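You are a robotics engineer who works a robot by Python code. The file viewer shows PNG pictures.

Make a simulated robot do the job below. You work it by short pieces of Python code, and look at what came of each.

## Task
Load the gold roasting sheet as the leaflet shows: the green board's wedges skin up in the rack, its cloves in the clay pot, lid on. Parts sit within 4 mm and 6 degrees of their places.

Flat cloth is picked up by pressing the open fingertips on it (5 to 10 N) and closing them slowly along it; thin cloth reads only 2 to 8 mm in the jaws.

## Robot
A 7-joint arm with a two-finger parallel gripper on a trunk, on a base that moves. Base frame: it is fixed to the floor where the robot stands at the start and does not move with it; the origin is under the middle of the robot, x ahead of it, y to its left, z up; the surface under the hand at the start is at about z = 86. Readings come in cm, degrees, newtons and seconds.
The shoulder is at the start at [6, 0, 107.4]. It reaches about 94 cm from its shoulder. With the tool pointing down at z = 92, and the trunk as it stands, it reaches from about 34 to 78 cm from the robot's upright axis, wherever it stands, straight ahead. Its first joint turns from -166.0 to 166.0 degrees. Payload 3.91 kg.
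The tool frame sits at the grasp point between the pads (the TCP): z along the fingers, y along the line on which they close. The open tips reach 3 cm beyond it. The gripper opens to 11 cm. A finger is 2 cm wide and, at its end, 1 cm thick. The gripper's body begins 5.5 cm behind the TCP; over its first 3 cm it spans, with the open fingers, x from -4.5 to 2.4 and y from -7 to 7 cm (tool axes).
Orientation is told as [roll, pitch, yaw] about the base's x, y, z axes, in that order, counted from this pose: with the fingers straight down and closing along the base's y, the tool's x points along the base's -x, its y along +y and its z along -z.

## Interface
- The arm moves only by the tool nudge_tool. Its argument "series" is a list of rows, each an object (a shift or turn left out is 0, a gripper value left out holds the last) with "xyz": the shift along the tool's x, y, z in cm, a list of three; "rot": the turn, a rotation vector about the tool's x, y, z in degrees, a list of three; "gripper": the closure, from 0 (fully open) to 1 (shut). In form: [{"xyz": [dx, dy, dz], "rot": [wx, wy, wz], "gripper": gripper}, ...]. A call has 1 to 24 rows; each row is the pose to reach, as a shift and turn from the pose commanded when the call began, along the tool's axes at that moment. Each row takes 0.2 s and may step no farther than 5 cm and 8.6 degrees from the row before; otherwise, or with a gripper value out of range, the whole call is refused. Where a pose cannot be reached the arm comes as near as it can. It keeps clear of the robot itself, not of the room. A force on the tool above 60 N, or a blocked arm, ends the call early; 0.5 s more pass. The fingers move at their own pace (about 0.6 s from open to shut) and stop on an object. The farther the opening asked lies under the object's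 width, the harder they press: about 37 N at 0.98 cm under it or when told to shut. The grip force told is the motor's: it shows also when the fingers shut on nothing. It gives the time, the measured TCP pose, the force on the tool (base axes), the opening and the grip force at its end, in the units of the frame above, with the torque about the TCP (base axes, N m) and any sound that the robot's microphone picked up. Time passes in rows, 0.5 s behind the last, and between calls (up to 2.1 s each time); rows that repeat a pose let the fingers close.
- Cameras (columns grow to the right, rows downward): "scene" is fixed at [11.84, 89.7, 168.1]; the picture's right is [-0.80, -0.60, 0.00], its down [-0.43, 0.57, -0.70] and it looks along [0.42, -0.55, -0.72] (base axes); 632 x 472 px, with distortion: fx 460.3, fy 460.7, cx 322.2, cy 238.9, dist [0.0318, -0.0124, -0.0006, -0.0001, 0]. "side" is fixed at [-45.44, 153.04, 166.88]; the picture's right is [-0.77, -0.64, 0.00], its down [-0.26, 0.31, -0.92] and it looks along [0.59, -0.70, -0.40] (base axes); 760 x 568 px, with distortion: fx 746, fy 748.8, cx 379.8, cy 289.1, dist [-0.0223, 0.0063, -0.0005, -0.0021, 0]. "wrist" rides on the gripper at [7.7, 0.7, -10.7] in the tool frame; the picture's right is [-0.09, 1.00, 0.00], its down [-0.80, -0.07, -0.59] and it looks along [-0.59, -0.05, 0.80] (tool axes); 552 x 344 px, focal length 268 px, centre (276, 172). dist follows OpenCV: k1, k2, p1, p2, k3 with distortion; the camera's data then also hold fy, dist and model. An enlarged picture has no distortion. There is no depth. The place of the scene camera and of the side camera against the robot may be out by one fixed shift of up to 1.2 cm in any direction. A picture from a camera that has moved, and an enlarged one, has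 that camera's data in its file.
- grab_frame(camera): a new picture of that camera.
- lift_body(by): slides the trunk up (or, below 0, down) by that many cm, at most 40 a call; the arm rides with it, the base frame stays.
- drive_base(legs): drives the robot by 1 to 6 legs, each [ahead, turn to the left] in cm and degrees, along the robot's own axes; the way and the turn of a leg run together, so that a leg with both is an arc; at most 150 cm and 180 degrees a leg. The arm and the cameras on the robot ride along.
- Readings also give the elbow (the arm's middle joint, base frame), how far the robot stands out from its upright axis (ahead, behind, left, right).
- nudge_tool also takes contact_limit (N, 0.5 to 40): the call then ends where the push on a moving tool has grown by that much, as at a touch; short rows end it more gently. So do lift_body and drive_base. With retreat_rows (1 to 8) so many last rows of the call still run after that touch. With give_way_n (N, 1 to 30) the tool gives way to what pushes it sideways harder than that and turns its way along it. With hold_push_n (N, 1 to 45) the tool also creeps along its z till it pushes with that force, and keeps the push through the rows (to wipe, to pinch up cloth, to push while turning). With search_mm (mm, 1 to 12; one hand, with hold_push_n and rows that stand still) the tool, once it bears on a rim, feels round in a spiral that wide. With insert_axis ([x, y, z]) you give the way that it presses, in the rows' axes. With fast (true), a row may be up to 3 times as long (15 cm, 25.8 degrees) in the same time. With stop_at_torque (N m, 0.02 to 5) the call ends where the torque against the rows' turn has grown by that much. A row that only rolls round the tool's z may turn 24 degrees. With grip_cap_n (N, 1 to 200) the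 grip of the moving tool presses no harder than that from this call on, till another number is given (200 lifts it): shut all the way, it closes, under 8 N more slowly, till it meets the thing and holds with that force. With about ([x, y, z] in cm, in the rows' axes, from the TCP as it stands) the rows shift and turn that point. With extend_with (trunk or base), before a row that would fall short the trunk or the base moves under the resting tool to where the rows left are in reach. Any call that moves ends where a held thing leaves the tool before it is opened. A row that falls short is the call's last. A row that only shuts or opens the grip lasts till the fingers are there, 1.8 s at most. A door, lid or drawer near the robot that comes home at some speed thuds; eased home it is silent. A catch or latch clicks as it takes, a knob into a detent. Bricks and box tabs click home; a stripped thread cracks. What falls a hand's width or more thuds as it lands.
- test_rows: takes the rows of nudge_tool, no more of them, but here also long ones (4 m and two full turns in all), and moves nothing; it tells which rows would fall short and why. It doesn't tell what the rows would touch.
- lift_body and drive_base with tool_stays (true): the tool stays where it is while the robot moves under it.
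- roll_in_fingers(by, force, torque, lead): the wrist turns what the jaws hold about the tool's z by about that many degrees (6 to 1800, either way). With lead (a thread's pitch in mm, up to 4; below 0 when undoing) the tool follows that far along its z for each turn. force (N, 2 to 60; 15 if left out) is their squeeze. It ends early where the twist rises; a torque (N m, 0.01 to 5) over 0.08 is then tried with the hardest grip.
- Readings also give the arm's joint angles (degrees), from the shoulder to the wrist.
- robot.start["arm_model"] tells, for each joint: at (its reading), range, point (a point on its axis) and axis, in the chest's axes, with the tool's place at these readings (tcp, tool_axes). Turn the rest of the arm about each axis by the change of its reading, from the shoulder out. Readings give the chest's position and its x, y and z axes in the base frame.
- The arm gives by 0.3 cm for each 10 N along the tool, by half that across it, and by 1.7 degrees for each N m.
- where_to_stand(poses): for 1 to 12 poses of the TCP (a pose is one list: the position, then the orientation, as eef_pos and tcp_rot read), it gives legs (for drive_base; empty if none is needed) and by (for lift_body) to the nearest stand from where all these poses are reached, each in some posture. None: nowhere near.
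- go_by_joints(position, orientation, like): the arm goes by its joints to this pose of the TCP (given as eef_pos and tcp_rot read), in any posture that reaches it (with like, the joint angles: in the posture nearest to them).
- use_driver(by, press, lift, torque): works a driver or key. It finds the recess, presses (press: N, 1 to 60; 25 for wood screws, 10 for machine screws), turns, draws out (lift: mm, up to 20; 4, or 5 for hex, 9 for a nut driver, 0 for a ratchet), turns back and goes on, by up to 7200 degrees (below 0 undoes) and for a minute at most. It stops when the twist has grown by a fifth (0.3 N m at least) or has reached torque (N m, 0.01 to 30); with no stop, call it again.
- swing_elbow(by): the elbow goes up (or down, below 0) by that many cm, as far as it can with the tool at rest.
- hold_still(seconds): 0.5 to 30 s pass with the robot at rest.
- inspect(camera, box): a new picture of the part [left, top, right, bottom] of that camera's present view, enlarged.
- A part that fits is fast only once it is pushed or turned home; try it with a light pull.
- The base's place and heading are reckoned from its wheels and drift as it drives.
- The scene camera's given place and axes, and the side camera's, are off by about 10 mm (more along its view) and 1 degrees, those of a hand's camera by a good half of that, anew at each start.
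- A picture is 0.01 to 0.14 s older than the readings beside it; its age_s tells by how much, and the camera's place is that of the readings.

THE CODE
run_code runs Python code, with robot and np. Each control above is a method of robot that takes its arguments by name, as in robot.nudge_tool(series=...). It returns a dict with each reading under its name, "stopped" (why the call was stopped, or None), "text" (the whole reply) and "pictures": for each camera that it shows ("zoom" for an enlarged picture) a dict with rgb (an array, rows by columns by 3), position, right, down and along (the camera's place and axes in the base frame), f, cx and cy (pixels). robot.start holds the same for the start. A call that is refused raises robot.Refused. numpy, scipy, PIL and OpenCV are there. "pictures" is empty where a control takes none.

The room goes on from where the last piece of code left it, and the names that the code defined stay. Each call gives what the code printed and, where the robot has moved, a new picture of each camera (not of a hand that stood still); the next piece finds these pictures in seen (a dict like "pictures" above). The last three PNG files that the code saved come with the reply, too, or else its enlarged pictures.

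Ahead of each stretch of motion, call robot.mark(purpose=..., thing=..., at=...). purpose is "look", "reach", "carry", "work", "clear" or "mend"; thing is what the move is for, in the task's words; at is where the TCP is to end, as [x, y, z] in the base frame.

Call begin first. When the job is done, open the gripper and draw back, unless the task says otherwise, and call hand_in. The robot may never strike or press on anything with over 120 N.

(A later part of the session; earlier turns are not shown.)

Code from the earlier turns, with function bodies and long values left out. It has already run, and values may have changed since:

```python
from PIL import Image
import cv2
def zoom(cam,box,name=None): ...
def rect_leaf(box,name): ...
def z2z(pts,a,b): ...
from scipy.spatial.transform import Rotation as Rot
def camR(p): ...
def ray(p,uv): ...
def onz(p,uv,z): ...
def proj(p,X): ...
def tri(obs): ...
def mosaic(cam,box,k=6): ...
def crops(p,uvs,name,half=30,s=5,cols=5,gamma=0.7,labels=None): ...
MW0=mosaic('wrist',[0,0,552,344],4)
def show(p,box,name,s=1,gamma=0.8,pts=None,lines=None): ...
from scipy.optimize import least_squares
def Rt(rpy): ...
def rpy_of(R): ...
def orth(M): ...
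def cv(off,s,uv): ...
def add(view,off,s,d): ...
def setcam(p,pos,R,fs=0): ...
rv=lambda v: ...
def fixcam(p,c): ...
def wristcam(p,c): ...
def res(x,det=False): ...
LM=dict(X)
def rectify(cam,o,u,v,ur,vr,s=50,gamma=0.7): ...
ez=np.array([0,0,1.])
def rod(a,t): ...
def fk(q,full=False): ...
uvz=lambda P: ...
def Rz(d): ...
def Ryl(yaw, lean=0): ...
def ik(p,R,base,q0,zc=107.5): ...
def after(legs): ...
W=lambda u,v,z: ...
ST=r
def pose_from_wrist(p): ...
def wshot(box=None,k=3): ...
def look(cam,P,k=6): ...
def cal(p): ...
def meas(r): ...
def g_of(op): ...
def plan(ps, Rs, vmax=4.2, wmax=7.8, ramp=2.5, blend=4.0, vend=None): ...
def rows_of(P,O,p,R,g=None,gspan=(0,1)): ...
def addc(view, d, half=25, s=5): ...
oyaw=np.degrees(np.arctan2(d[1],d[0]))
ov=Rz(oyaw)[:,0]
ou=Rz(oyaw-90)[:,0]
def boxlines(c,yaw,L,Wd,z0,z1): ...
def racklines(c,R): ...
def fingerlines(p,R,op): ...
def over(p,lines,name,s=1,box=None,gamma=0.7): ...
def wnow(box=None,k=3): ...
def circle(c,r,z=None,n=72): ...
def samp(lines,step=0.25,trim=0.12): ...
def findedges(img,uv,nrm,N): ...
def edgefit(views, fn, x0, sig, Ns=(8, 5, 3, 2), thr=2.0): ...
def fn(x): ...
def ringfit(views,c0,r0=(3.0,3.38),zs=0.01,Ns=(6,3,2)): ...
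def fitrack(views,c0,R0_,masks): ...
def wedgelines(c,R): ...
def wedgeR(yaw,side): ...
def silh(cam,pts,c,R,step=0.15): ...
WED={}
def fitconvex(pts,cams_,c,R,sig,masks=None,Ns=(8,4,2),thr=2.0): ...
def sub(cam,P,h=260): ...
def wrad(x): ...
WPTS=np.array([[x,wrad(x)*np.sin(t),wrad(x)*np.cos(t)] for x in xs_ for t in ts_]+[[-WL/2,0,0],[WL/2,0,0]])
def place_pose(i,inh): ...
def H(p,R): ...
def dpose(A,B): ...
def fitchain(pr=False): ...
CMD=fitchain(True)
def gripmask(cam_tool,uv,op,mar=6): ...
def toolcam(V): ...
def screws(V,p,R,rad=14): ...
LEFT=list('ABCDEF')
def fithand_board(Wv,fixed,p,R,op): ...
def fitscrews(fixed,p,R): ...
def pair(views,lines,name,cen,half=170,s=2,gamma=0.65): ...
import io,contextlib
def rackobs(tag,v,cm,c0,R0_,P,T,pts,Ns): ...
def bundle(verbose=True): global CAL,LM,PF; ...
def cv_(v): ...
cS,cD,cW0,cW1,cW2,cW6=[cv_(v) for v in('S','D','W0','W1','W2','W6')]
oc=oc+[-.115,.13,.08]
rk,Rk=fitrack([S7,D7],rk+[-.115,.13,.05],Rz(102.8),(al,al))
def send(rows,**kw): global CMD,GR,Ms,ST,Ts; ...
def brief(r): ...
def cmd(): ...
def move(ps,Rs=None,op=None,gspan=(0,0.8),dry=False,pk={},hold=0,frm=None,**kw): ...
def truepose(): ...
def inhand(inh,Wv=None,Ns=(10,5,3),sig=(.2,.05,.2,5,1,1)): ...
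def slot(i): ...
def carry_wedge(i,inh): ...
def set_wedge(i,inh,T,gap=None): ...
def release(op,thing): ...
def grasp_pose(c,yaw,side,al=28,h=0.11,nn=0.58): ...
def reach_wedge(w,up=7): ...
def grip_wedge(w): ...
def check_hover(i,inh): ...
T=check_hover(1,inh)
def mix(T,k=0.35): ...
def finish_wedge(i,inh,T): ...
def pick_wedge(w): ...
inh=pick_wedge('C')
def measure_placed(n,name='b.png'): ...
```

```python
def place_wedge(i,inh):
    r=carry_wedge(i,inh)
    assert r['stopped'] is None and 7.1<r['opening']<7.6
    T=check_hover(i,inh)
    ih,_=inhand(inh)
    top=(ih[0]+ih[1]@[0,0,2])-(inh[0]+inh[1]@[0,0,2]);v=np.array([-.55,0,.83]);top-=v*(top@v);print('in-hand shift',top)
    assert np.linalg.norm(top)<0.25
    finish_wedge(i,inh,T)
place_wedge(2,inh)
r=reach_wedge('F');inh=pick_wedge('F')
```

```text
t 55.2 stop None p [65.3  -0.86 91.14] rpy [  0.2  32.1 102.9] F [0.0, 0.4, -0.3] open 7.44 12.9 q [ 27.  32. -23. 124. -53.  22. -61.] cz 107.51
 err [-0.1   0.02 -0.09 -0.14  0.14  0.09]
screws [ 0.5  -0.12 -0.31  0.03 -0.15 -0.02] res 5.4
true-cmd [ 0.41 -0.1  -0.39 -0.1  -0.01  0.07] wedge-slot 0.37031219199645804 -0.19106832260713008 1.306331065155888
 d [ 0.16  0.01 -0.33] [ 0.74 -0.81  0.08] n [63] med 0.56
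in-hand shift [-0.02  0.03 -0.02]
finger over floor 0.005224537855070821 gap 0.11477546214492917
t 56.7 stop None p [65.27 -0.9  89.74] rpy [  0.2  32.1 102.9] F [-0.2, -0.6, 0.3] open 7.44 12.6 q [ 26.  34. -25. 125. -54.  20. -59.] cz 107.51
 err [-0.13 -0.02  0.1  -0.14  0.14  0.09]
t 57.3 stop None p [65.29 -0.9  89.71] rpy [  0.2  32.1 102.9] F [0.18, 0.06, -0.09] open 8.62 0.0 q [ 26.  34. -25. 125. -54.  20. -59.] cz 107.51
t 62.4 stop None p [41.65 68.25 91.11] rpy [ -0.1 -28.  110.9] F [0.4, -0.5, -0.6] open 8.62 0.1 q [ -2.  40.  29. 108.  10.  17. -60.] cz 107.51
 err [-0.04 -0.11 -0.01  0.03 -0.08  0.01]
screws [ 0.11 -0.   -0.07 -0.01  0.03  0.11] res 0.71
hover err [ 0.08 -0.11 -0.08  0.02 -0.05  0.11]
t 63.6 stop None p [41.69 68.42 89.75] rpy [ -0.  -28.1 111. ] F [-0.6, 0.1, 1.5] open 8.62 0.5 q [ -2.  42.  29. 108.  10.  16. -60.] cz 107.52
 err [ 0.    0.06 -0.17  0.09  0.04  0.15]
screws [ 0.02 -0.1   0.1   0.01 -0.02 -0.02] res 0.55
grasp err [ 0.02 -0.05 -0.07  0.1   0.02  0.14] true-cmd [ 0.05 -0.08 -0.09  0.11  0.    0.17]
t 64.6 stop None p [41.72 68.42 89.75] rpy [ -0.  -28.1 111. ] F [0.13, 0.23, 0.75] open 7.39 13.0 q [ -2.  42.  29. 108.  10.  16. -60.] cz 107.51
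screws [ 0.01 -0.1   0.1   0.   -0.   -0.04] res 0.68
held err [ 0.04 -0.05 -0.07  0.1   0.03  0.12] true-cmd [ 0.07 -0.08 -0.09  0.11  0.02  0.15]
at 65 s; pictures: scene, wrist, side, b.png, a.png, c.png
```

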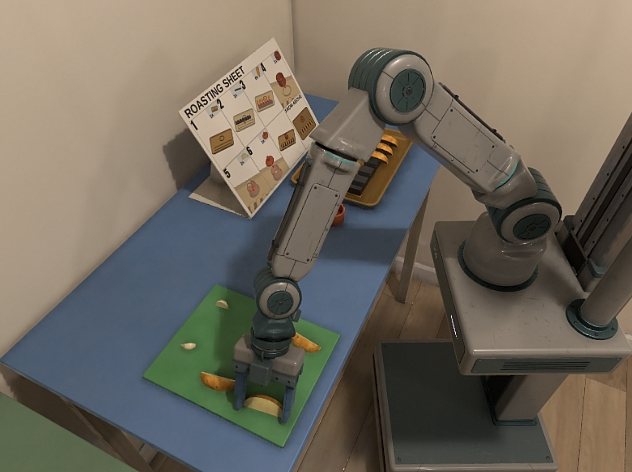

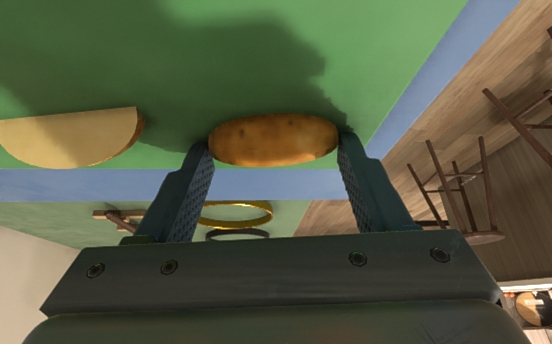

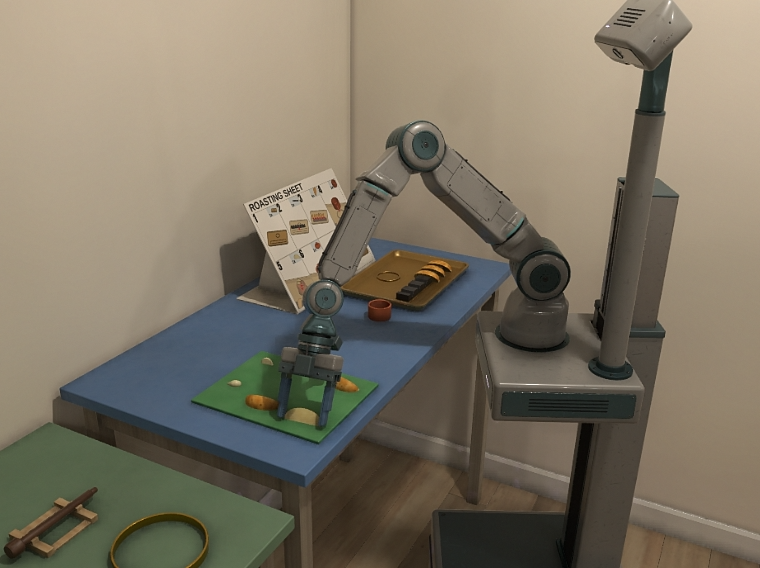

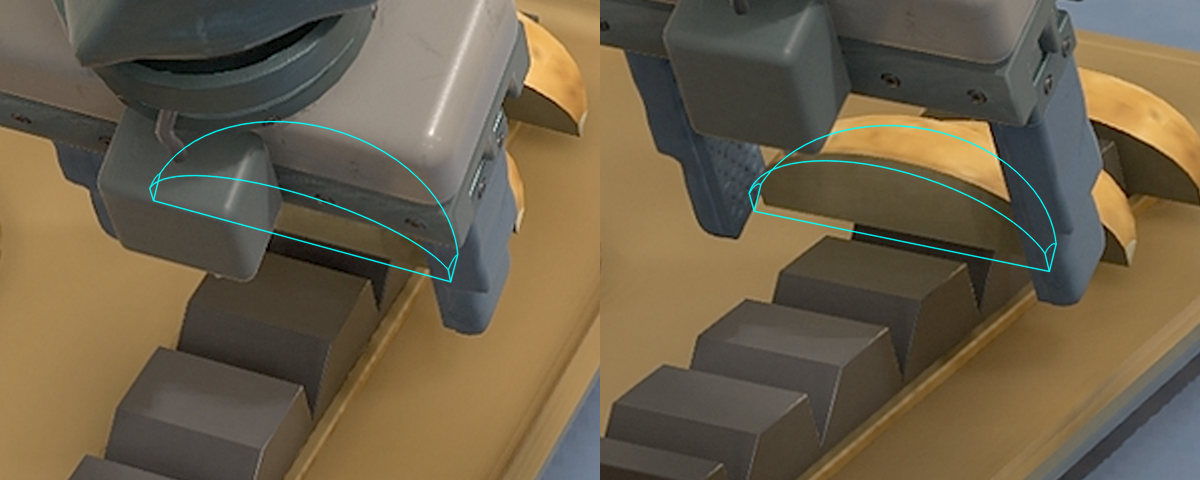

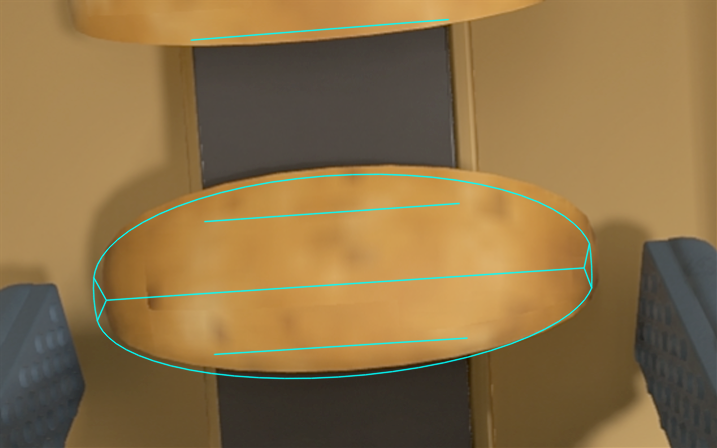

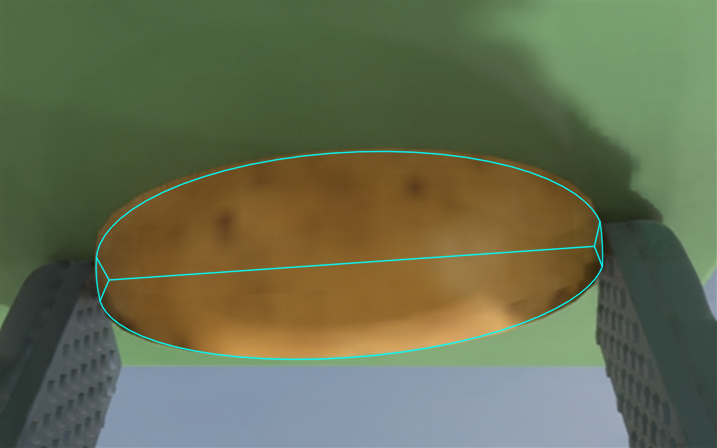

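```python
def fitscrews(fixed,p,R):
    for views in (fixed,fixed[1:],fixed[:1]):
        ob=[(cal(V),k,uv) for V in views for k,uv in screws(V,p,R,rad=8)]
        s=least_squares(lambda x:np.r_[np.concatenate([proj(c,p+x[:3]+rv(x[3:])@R@LM[k])[0]-uv for c,k,uv in ob])/0.5,x/[.12,.12,.12,.15,.15,.15]],np.zeros(6))
        e=abs(s.fun[:-6]).max()*.5
        if e<1.3 and abs(s.x[:3]).max()<0.33:
            print('screws',len(views),s.x,'res',round(e,2));return s.x
    print('screws failed');return np.zeros(6)
place_wedge(3,inh)
r=reach_wedge('B')
T,Sv,Dv=truepose();gp,gR=grasp_pose(*WED['B']);print(dpose(H(*T),H(gp+1.2*ez,gR)))
Wv=wnow([92,60,460,245],3);Wv['tp'],Wv['tR']=T;over(Wv,wedgelines(WED['B'][0],wedgeR(*WED['B'][1:])),'c.png',1.1)
```

```text
t 69.4 stop None p [64.51  3.35 91.14] rpy [  0.2  32.  102.8] F [-0.6, 0.1, -1.3] open 7.39 13.1 q [ 23.  31. -22. 127. -53.  25. -56.] cz 107.44
 err [ 0.08 -0.07 -0.03 -0.04  0.17 -0.01]
screws 2 [-0.08 -0.03 -0.19 -0.04  0.07  0.05] res 0.56
true-cmd [-0.   -0.1  -0.21 -0.08  0.23  0.04] wedge-slot -0.030833919105395364 -0.09802240139219298 1.484723659320565
 d [ 0.18  0.01 -0.3 ] [ 0.5  -0.46  0.49] n [64] med 0.72
in-hand shift [-0.    0.04 -0.  ]
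finger over floor -0.05331129578949856 gap 0.17331129578949855
t 70.9 stop None p [64.37  3.51 89.73] rpy [  0.1  32.  102.7] F [-0.2, -0.3, -0.4] open 7.39 13.5 q [ 22.  33. -23. 127. -54.  23. -54.] cz 107.44
 err [-0.06  0.09  0.09 -0.02  0.08 -0.06]
t 71.5 stop None p [64.36  3.51 89.71] rpy [  0.2  32.  102.8] F [-0.26, -0.05, 0.33] open 8.64 0.0 q [ 22.  33. -23. 127. -54.  23. -54.] cz 107.44
t 75.7 stop None p [44.67 54.5  91.14] rpy [-0.1 28.3 93.8] F [-0.6, 0.8, 0.2] open 8.64 0.0 q [-22.  41.   7.  99. -18.  67. -15.] cz 107.44
 err [-0.12 -0.01  0.01 -0.29 -0.11  0.22]
screws 1 [ 0.07  0.19 -0.08 -0.03 -0.12  0.03] res 0.41
[-0.05  0.18 -0.07 -0.32 -0.23  0.25]
at 76 s; pictures: scene, wrist, side, b.png, a.png, c.png
```

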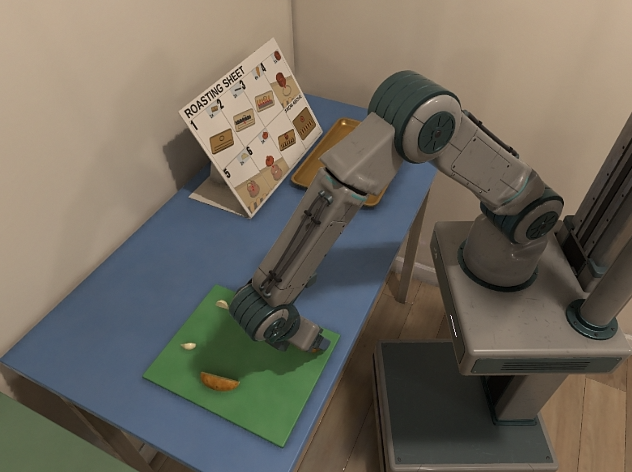

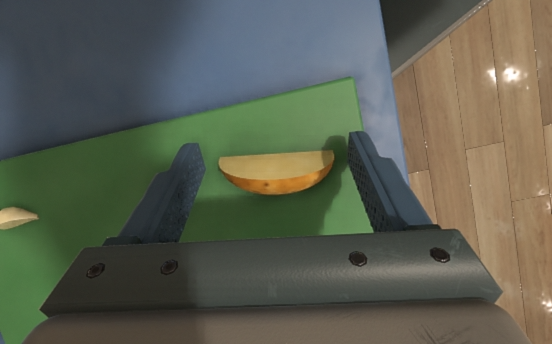

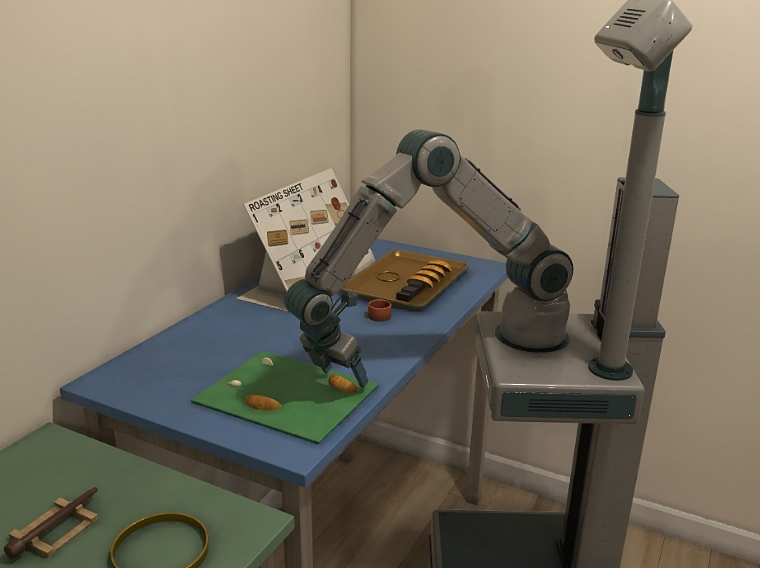

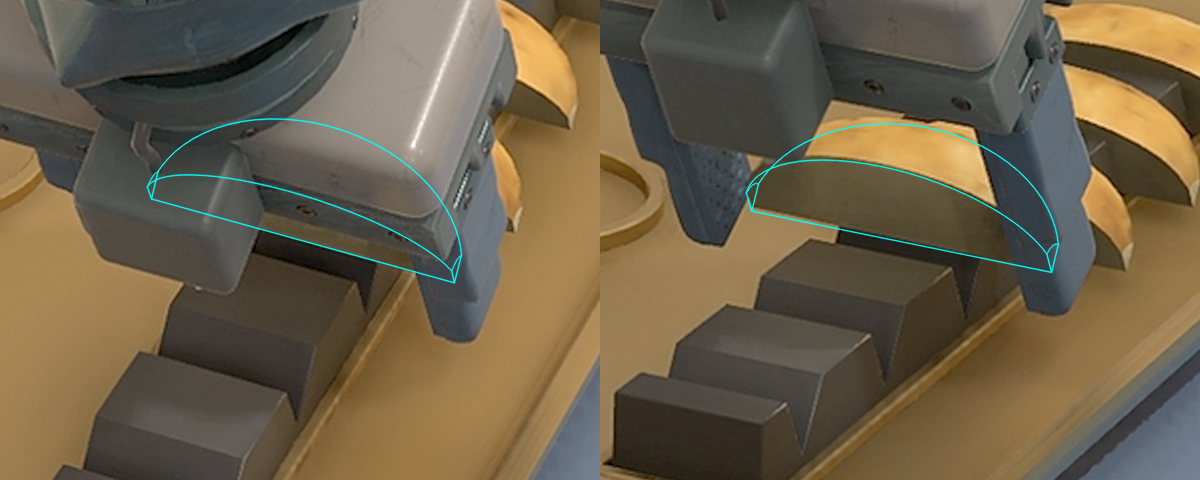

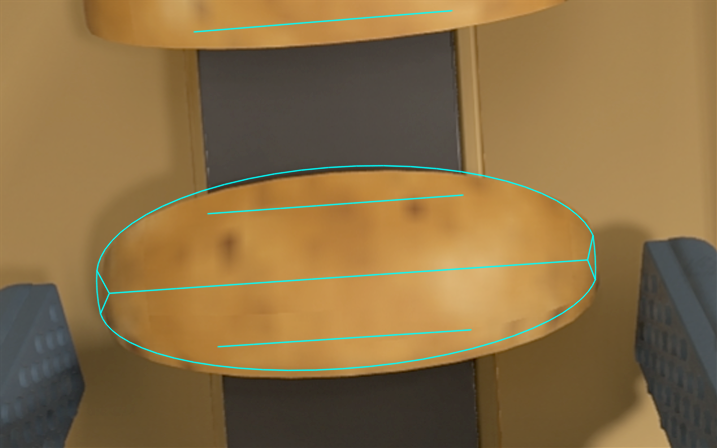

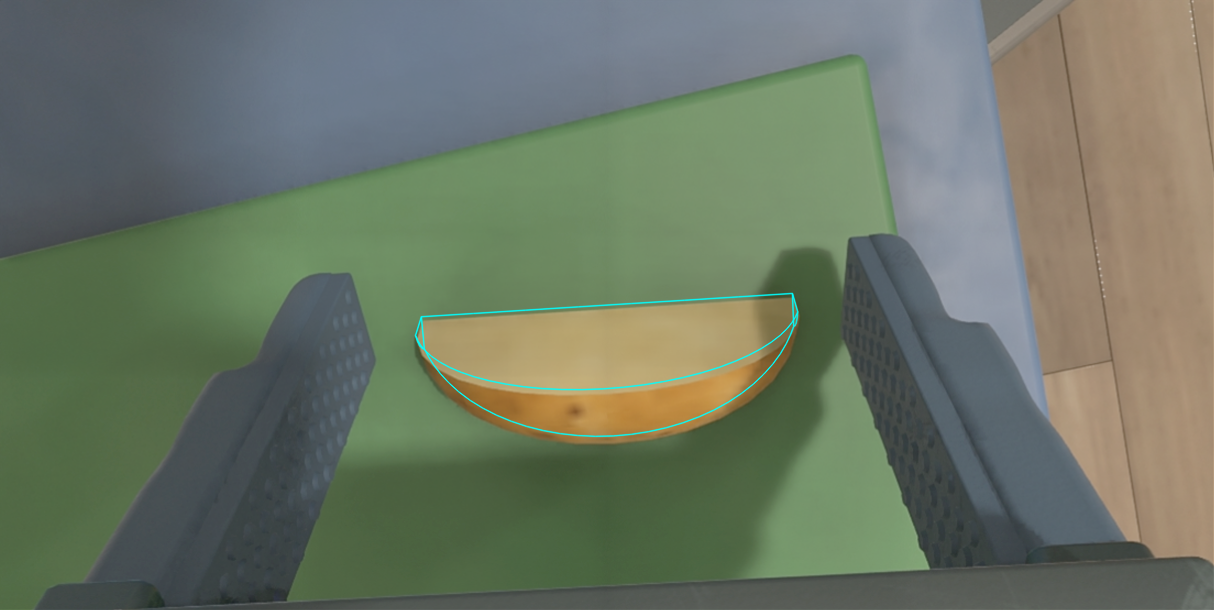

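```python
def truepose_w(w):
    p,R=meas(ST);Dv=look('side',p+ez);Wv=wnow([184,95,368,210],3);c,yaw,side=WED[w];Rw=wedgeR(yaw,side)
    cm=cal(Wv);tc=toolcam(Wv)
    c2,R2=fitconvex(WPTS,[cm],c,Rw,[.1,.1,.005,.01,.01,.3],masks=[lambda P,Q:gripmask(tc,proj(cm,Q),ST['opening'],5)],Ns=(12,5,3),thr=1.0)
    q=np.array([0,0,1.2]);uvw=proj(cm,c2+R2@q)[0]
    ob=[(cal(Dv),k,uv) for k,uv in screws(Dv,p,R,rad=8)]
    s=least_squares(lambda x:np.r_[np.concatenate([proj(cc,p+x[:3]+rv(x[3:])@R@LM[k])[0]-uv for cc,k,uv in ob])/0.5,(proj(cal(dict(Wv,tp=p+x[:3],tR=rv(x[3:])@R)),c+Rw@q)[0]-uvw)/1.0,x/[.12,.12,.12,.15,.15,.15]],np.zeros(6),loss='soft_l1')
    print('joint fit',s.x,s.fun[:6]);return (p+s.x[:3],rv(s.x[3:])@R)
def pick_wedge2(w):
    c,yaw,side=WED[w];gp,gR=grasp_pose(c,yaw,side)
    T=truepose_w(w);e=dpose(H(*T),H(gp+1.2*ez,gR));print('hover err',e)
    assert np.abs(e[:3]).max()<0.45
    r=move([gp+0.6*ez,gp],{1:gR,2:gR},frm=mix(T,0.5),pk=dict(vmax=0.5,ramp=1.5,blend=0.4),contact_limit=5)
    T=truepose_w(w);e=dpose(H(*T),H(gp,gR));print('grasp err',e)
    assert np.abs(e[:3]).max()<0.45
    d=-e[:3]*(np.abs(e[:3])>[0.15,0.15,0.07]);d[2]=min(d[2],0)
    rows=[{'xyz':(T[1].T@d).tolist()},{'xyz':(T[1].T@d).tolist(),'gripper':1.0}] if d.any() else [{'gripper':1.0}]
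    r=send(rows,grip_cap_n=15)
    assert 7.1<r['opening']<7.6
    T=truepose_w(w);print('held err',dpose(H(*T),H(gp,gR)))
    inh=((T[1].T@(c-T[0]))*[1,0,1],gR.T@wedgeR(yaw,side))
    Wv=wnow([184,95,368,210],3);over(dict(Wv,tp=np.zeros(3),tR=np.eye(3)),wedgelines(*inh),'c.png',1.3)
    LEFT.remove(w);return inh
inh=pick_wedge2('B')
pp,pR=place_pose(4,inh);p,R=cmd()
_=move([p+7*ez,pp+7*ez,pp+1.7*ez],{0.5:None,2.3:pR,3:pR},pk=dict(blend=3.5),dry=True)
```

```text
d [-0.11 -0.11  0.12] [-0.    0.   -0.04] n [117] med 0.26
joint fit [ 0.11  0.12 -0.12 -0.05 -0.08  0.  ] [ 1.    0.53 -0.36 -0.65  0.15 -0.28]
hover err [-0.01  0.11 -0.11 -0.35 -0.18  0.22]
t 77.0 stop None p [44.77 54.54 89.96] rpy [ 0.2 27.9 93.4] F [-0.1, 0.0, 0.4] open 8.64 0.0 q [-22.  42.   7.  99. -18.  65. -15.] cz 107.44
 err [-0.02  0.03  0.03  0.09  0.18 -0.32]
 d [-0.02  0.02  0.07] [-0.    0.    0.01] n [115] med 0.26
joint fit [ 0.02 -0.01 -0.09 -0.04 -0.05 -0.03] [ 0.31  0.39 -0.04 -0.46  0.16 -0.29]
grasp err [-0.01  0.02 -0.07  0.05  0.13 -0.35]
t 78.0 stop None p [44.77 54.56 89.95] rpy [ 0.2 28.  93.4] F [0.08, -0.09, 0.14] open 7.42 13.1 q [-22.  42.   7.  99. -18.  65. -15.] cz 107.44
 d [-0.05  0.01  0.42] [ 0.   -0.   -0.08] n [87] med 0.11
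joint fit [ 0.04 -0.04 -0.1  -0.07  0.    0.01] [ 1.4   0.26 -0.3  -0.29  0.38 -0.64]
held err [ 0.02  0.01 -0.09 -0.08  0.18 -0.31]
18 rows; every row is in reach
at 78 s; pictures: scene, wrist, side, c.png
```

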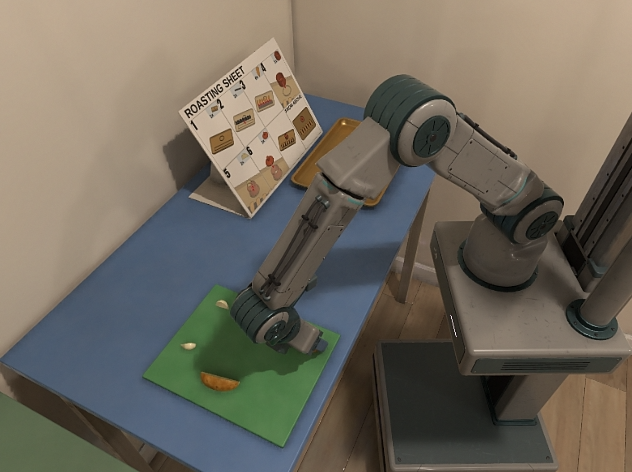

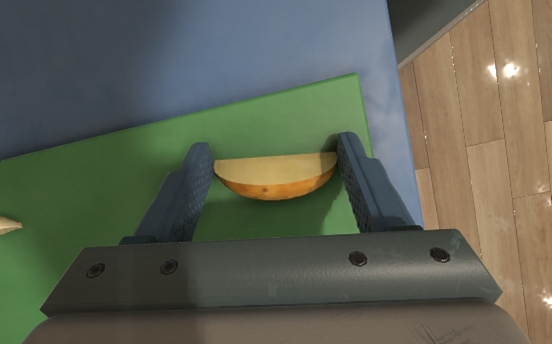

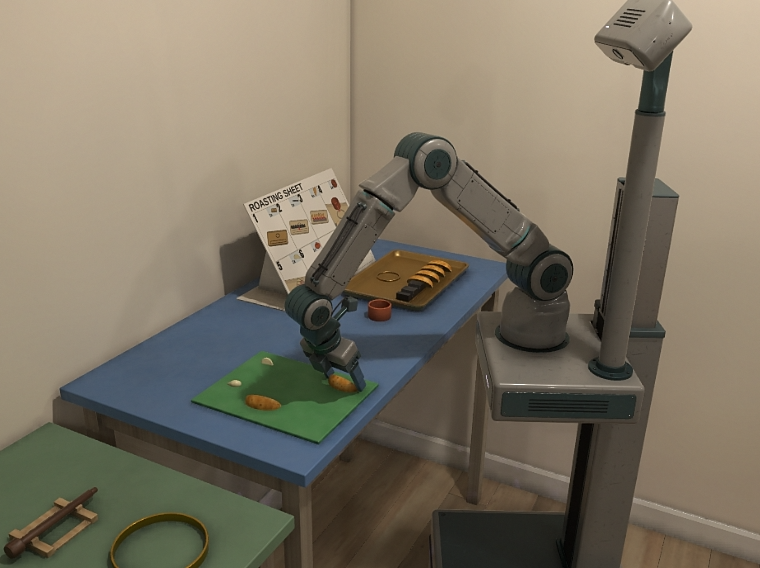

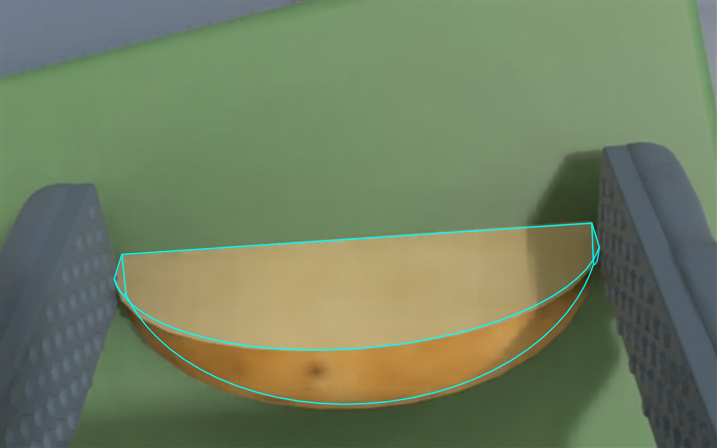

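```python
r=carry_wedge(4,inh)
T=check_hover(4,inh)
```

```text
t 82.1 stop None p [64.3  3.6 91. ] rpy [ -0.1 -31.9 102.6] F [-0.3, -0.5, -0.4] open 7.4 13.2 q [  68.   38.    3.  107.   26.   59. -148.] cz 107.49
 err [-0.11  0.11 -0.12 -0.08 -0.1  -0.15]
screws 2 [ 0.03 -0.04  0.03 -0.01  0.07 -0.01] res 0.25
true-cmd [-0.08  0.07 -0.08 -0.09 -0.03 -0.15] wedge-slot -0.05949630640919845 0.08331957607881622 1.6108814298010827
at 82 s; pictures: scene, wrist, side, a.png, b.png
```

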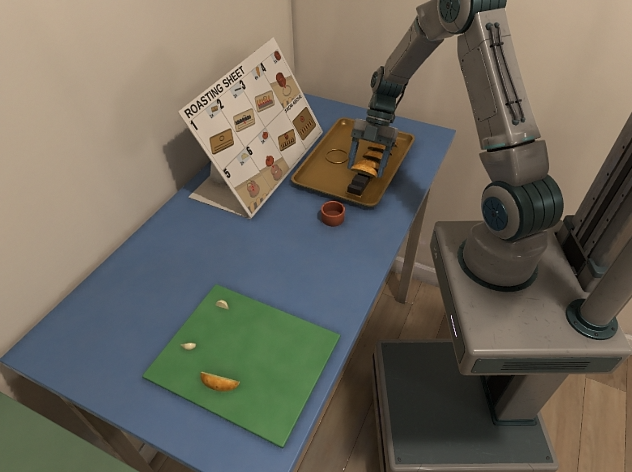

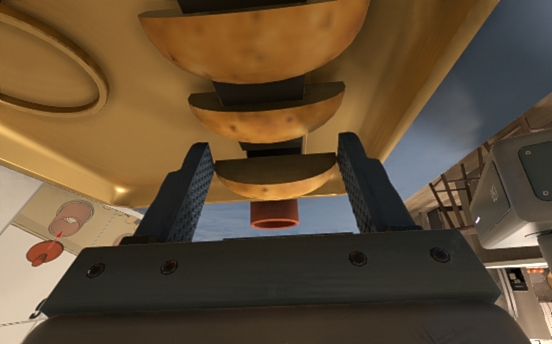

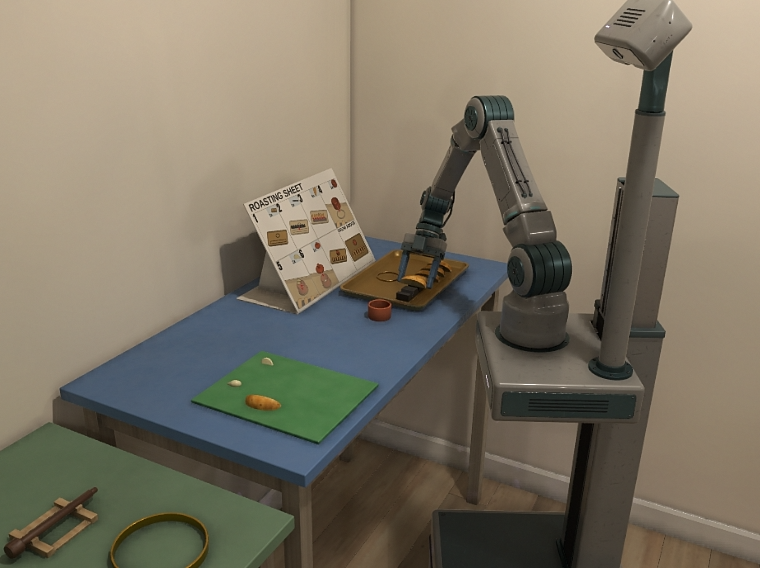

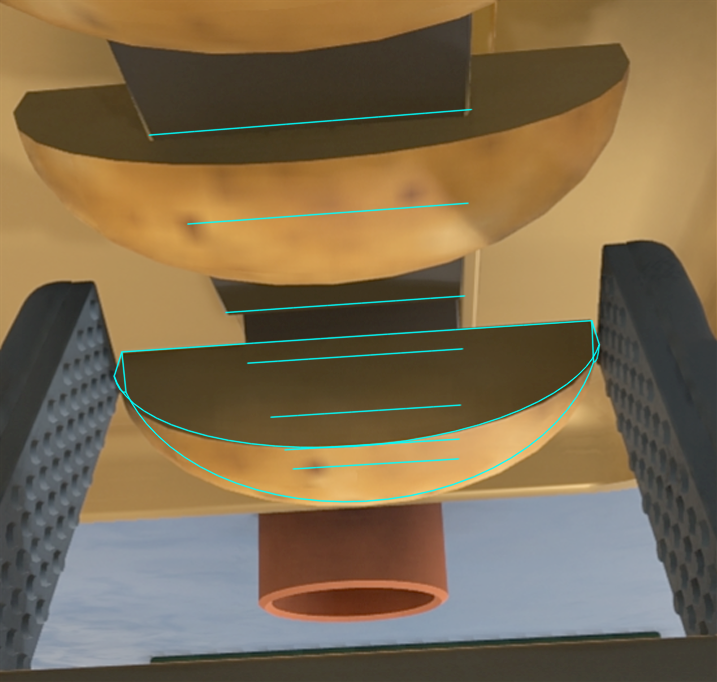

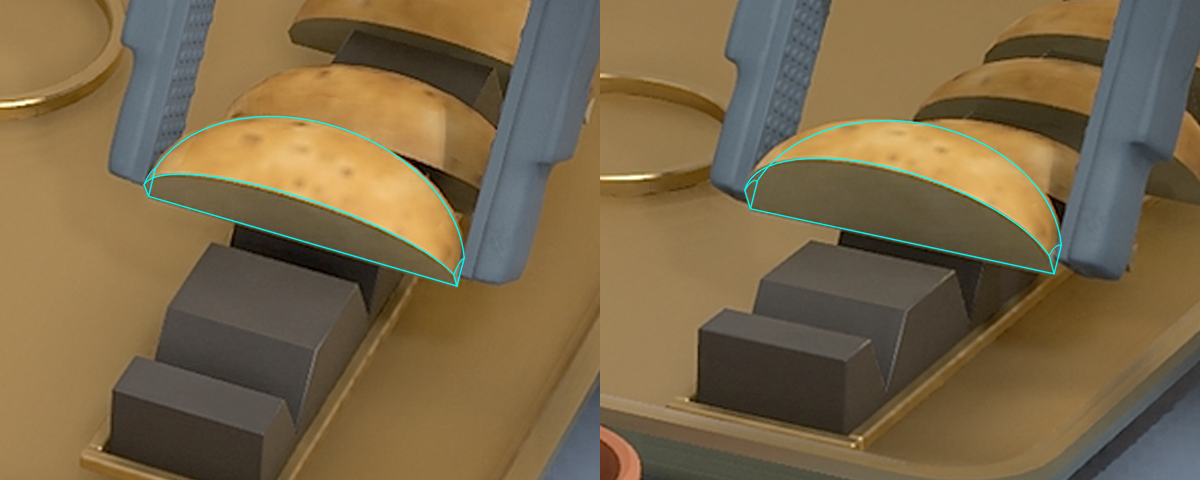

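```python
finish_wedge(4,inh,T)
gp,gR=grasp_pose(*WED['E']);p,R=cmd()
P,O=plan([p,p+7*ez,gp+6.5*ez,gp+1.2*ez],{0:R,0.7:R,2.3:gR,3:gR},blend=3.5);tt=robot.test_rows(series=rows_of(P,O,p,R))['text'];print(len(P),tt)
assert tt.startswith('every row')
r=reach_wedge('E')
WE=wnow([0,60,200,245],4);TE=truepose_w('E');WE['tp'],WE['tR']=TE
inh=pick_wedge2('E')
show(WE,[0,0,800,740],'b.png',1)
```

```text
finger over floor -0.10121847242075432 gap 0.22121847242075432
t 83.4 stop None p [64.4   3.44 89.69] rpy [  0.1 -32.  102.6] F [0.1, -0.6, -1.0] open 7.4 13.1 q [  68.   40.    3.  107.   27.   58. -149.] cz 107.49
 err [-0.01 -0.05  0.05 -0.02  0.08 -0.05]
t 83.9 stop None p [64.4   3.43 89.69] rpy [ -0.  -32.  102.6] F [0.12, 0.38, -0.1] open 8.61 0.0 q [  68.   40.    3.  107.   27.   58. -149.] cz 107.49
22 every row is in reach
t 88.9 stop None p [51.58 70.34 90.95] rpy [ -0.   28.  112.8] F [-0.4, 0.2, -0.3] open 8.61 0.1 q [-30.  62.  -0.  54. -19.  84. -39.] cz 107.48
 err [-0.05 -0.02 -0.17  0.   -0.    0.11]
 d [-0.03  0.05  0.  ] [-0.   -0.   -0.03] n [115] med 0.24
joint fit [ 0.04 -0.03 -0.08 -0.08  0.14  0.01] [-0.25 -0.59  0.39  0.49  0.1  -0.16]
 d [-0.03  0.05  0.  ] [-0.   -0.   -0.03] n [115] med 0.24
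joint fit [ 0.04 -0.03 -0.07 -0.07  0.11 -0.01] [-0.2  -0.45  0.39  0.38  0.16 -0.19]
hover err [-0.   -0.05 -0.24 -0.07  0.11  0.1 ]
t 90.0 stop None p [51.49 70.23 90.07] rpy [ -0.   28.  112.8] F [0.0, 1.0, 0.2] open 8.61 0.1 q [-30.  63.  -0.  54. -19.  83. -39.] cz 107.48
 err [-0.14 -0.13  0.15  0.   -0.    0.11]
 d [-0.11 -0.11  0.14] [-0.    0.   -0.06] n [115] med 0.24
joint fit [ 0.12  0.13 -0.17 -0.14  0.2   0.  ] [ 0.23 -0.58  0.22  0.43  0.34 -0.28]
grasp err [-0.02 -0.   -0.02 -0.14  0.2   0.11]
t 91.1 stop None p [51.54 70.19 90.04] rpy [ -0.   28.  112.8] F [0.22, 0.13, 0.12] open 7.42 12.8 q [-30.  63.  -0.  54. -19.  83. -39.] cz 107.48
 d [-0.08 -0.18  0.33] [ 0.   -0.   -0.16] n [88] med 0.13
joint fit [ 0.08  0.15 -0.15 -0.08  0.22 -0.01] [-0.72 -0.95  0.9   0.69 -0.03  0.01]
held err [-0.   -0.02 -0.04 -0.08  0.22  0.1 ]
at 91 s; pictures: scene, wrist, side, a.png, c.png, b.png
```

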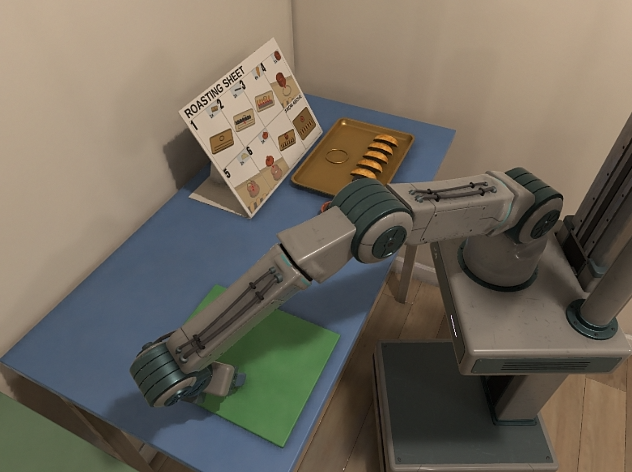

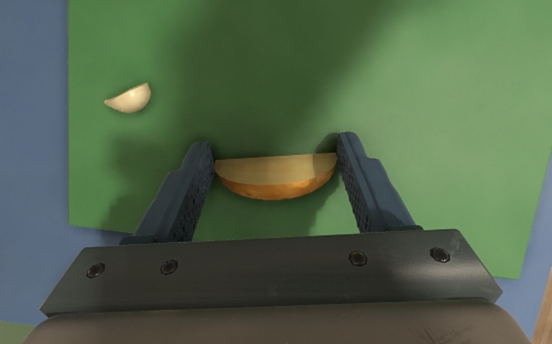

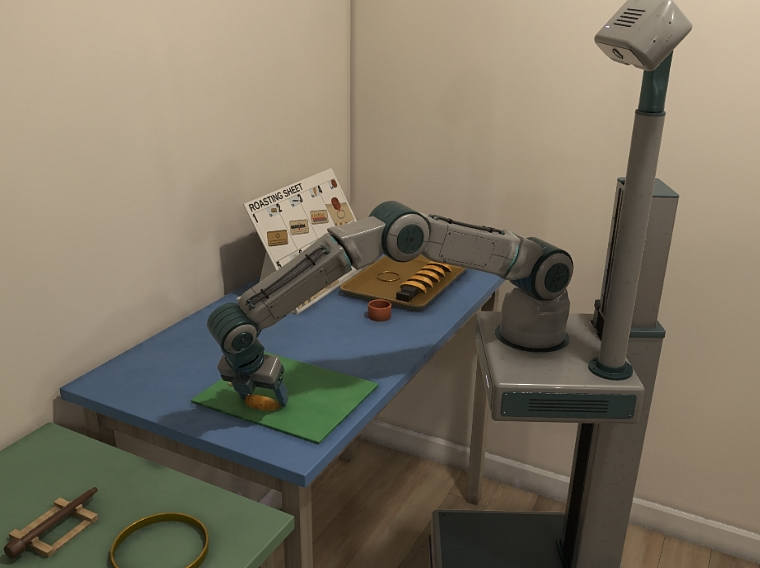

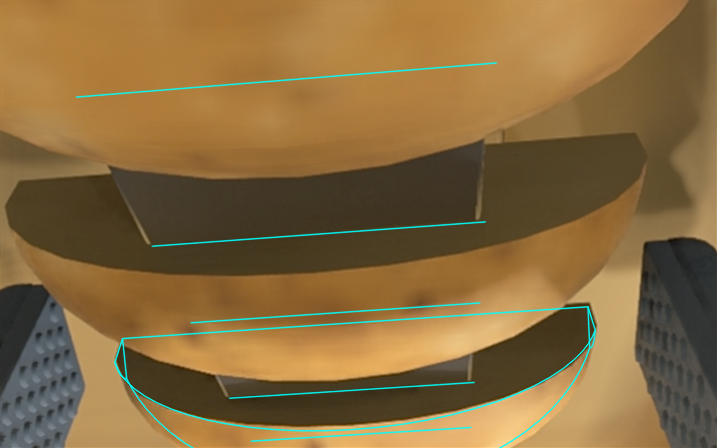

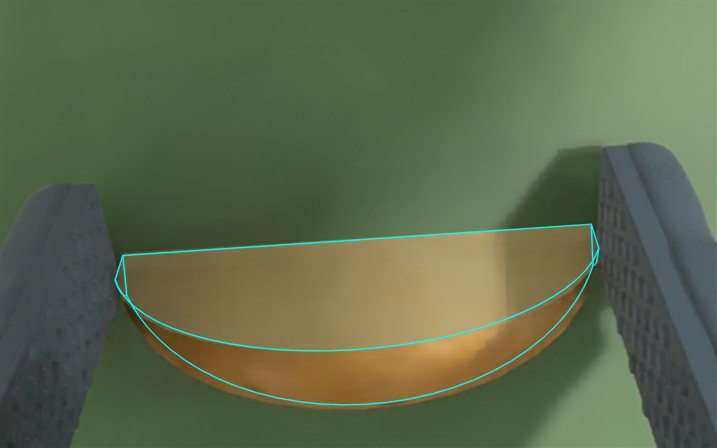

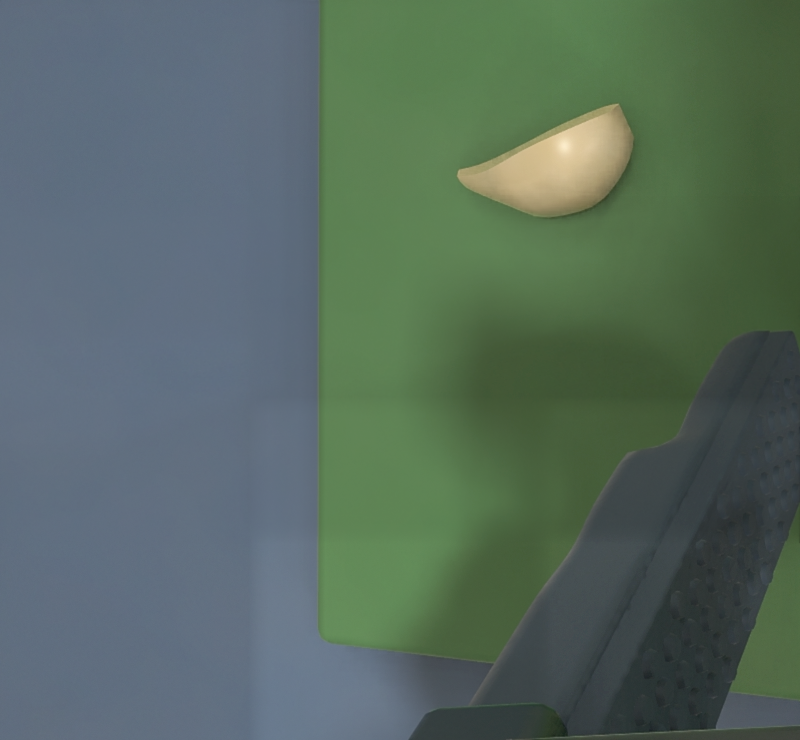

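```python
r=carry_wedge(5,inh)
assert r['stopped'] is None and 7.1<r['opening']<7.6
T=check_hover(5,inh)
ih,_=inhand(inh,wnow([184,95,368,210],3))
top=(ih[0]+ih[1]@[0,0,2])-(inh[0]+inh[1]@[0,0,2]);v=np.array([-.6,0,.8]);top-=v*(top@v);print('in-hand shift',top)
assert np.linalg.norm(top)<0.25
finish_wedge(5,inh,T)
# pot and ring
Sp=look('scene',LM['pot']);Dp=look('side',LM['pot'])
Pc,Tc=samp([circle([0,0,0],1)],step=1)
def fitpot(views,c0,masks=None,sig=(.3,.3,.3,.05,.05)):
    def fn(x):
        o=[]
        for i,v in enumerate(views):
            P=np.vstack([Pc*x[3],Pc*x[4]])+x[:3];T=np.vstack([Tc,Tc]);m=np.ones(len(P),bool) if masks is None or masks[i] is None else np.r_[masks[i],masks[i]]
            o.append((cal(v),P[m],T[m]))
        return o
    return edgefit(views,fn,np.r_[c0,2.5,2.9],np.array(sig),Ns=(4,3,2))
xp=fitpot([Sp,Dp,dict(MW0,tp=PF[0][0],tR=PF[0][1])],LM['pot'])
print(LM['ring'],(LM['ring']-oc)@ou,(LM['ring']-oc)@ov)
ims=[rectify(c,np.r_[LM['ring'][:2],86.72],-ov,ou,(-4,4),(-4,4),60,0.8) for c in(cS,cW2,cW0)]
for im in ims:
    for rr in(3.05,3.45): cv2.circle(im,(240,240),int(rr*60),(0,255,255),1)
Image.fromarray(np.hstack(ims)).save('c.png')
```

```text
t 95.6 stop None p [63.54  7.69 91.14] rpy [  0.2 -31.8 102.4] F [0.5, -1.1, 0.0] open 7.42 12.5 q [  67.   36.    6.  112.   27.   55. -145.] cz 107.5
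 err [ 0.08 -0.04  0.01 -0.23  0.12 -0.2 ]
screws 2 [ 0.03  0.07  0.03 -0.02  0.02  0.02] res 0.29
true-cmd [ 0.11  0.03  0.05 -0.24  0.13 -0.17] wedge-slot 0.11199520548597461 -0.010625681850988384 1.7390839837858039
 d [ 0.2   0.03 -0.3 ] [-0.22  0.47  0.12] n [87] med 0.35
in-hand shift [-0.02  0.02 -0.01]
finger over floor -0.09612567201524769 gap 0.21612567201524768
t 97.1 stop None p [63.41  7.66 89.5 ] rpy [ -0.3 -32.1 102.8] F [0.4, -1.4, -0.2] open 7.42 13.1 q [  67.   38.    6.  112.   28.   53. -147.] cz 107.5
 err [-0.05 -0.07 -0.14  0.15 -0.23 -0.06]
t 97.7 stop None p [63.42  7.66 89.48] rpy [ -0.3 -32.1 102.8] F [0.03, -0.13, -0.01] open 8.63 0.0 q [  67.   38.    6.  112.   28.   53. -147.] cz 107.5
fit [61.53 22.38 89.35  2.49  2.9 ] n [144, 144, 144] med 0.16
[75.68  1.55 86.72] 10.530098804012386 0.07558061559270421
at 98 s; pictures: scene, wrist, side, b.png, a.png, c.png
```

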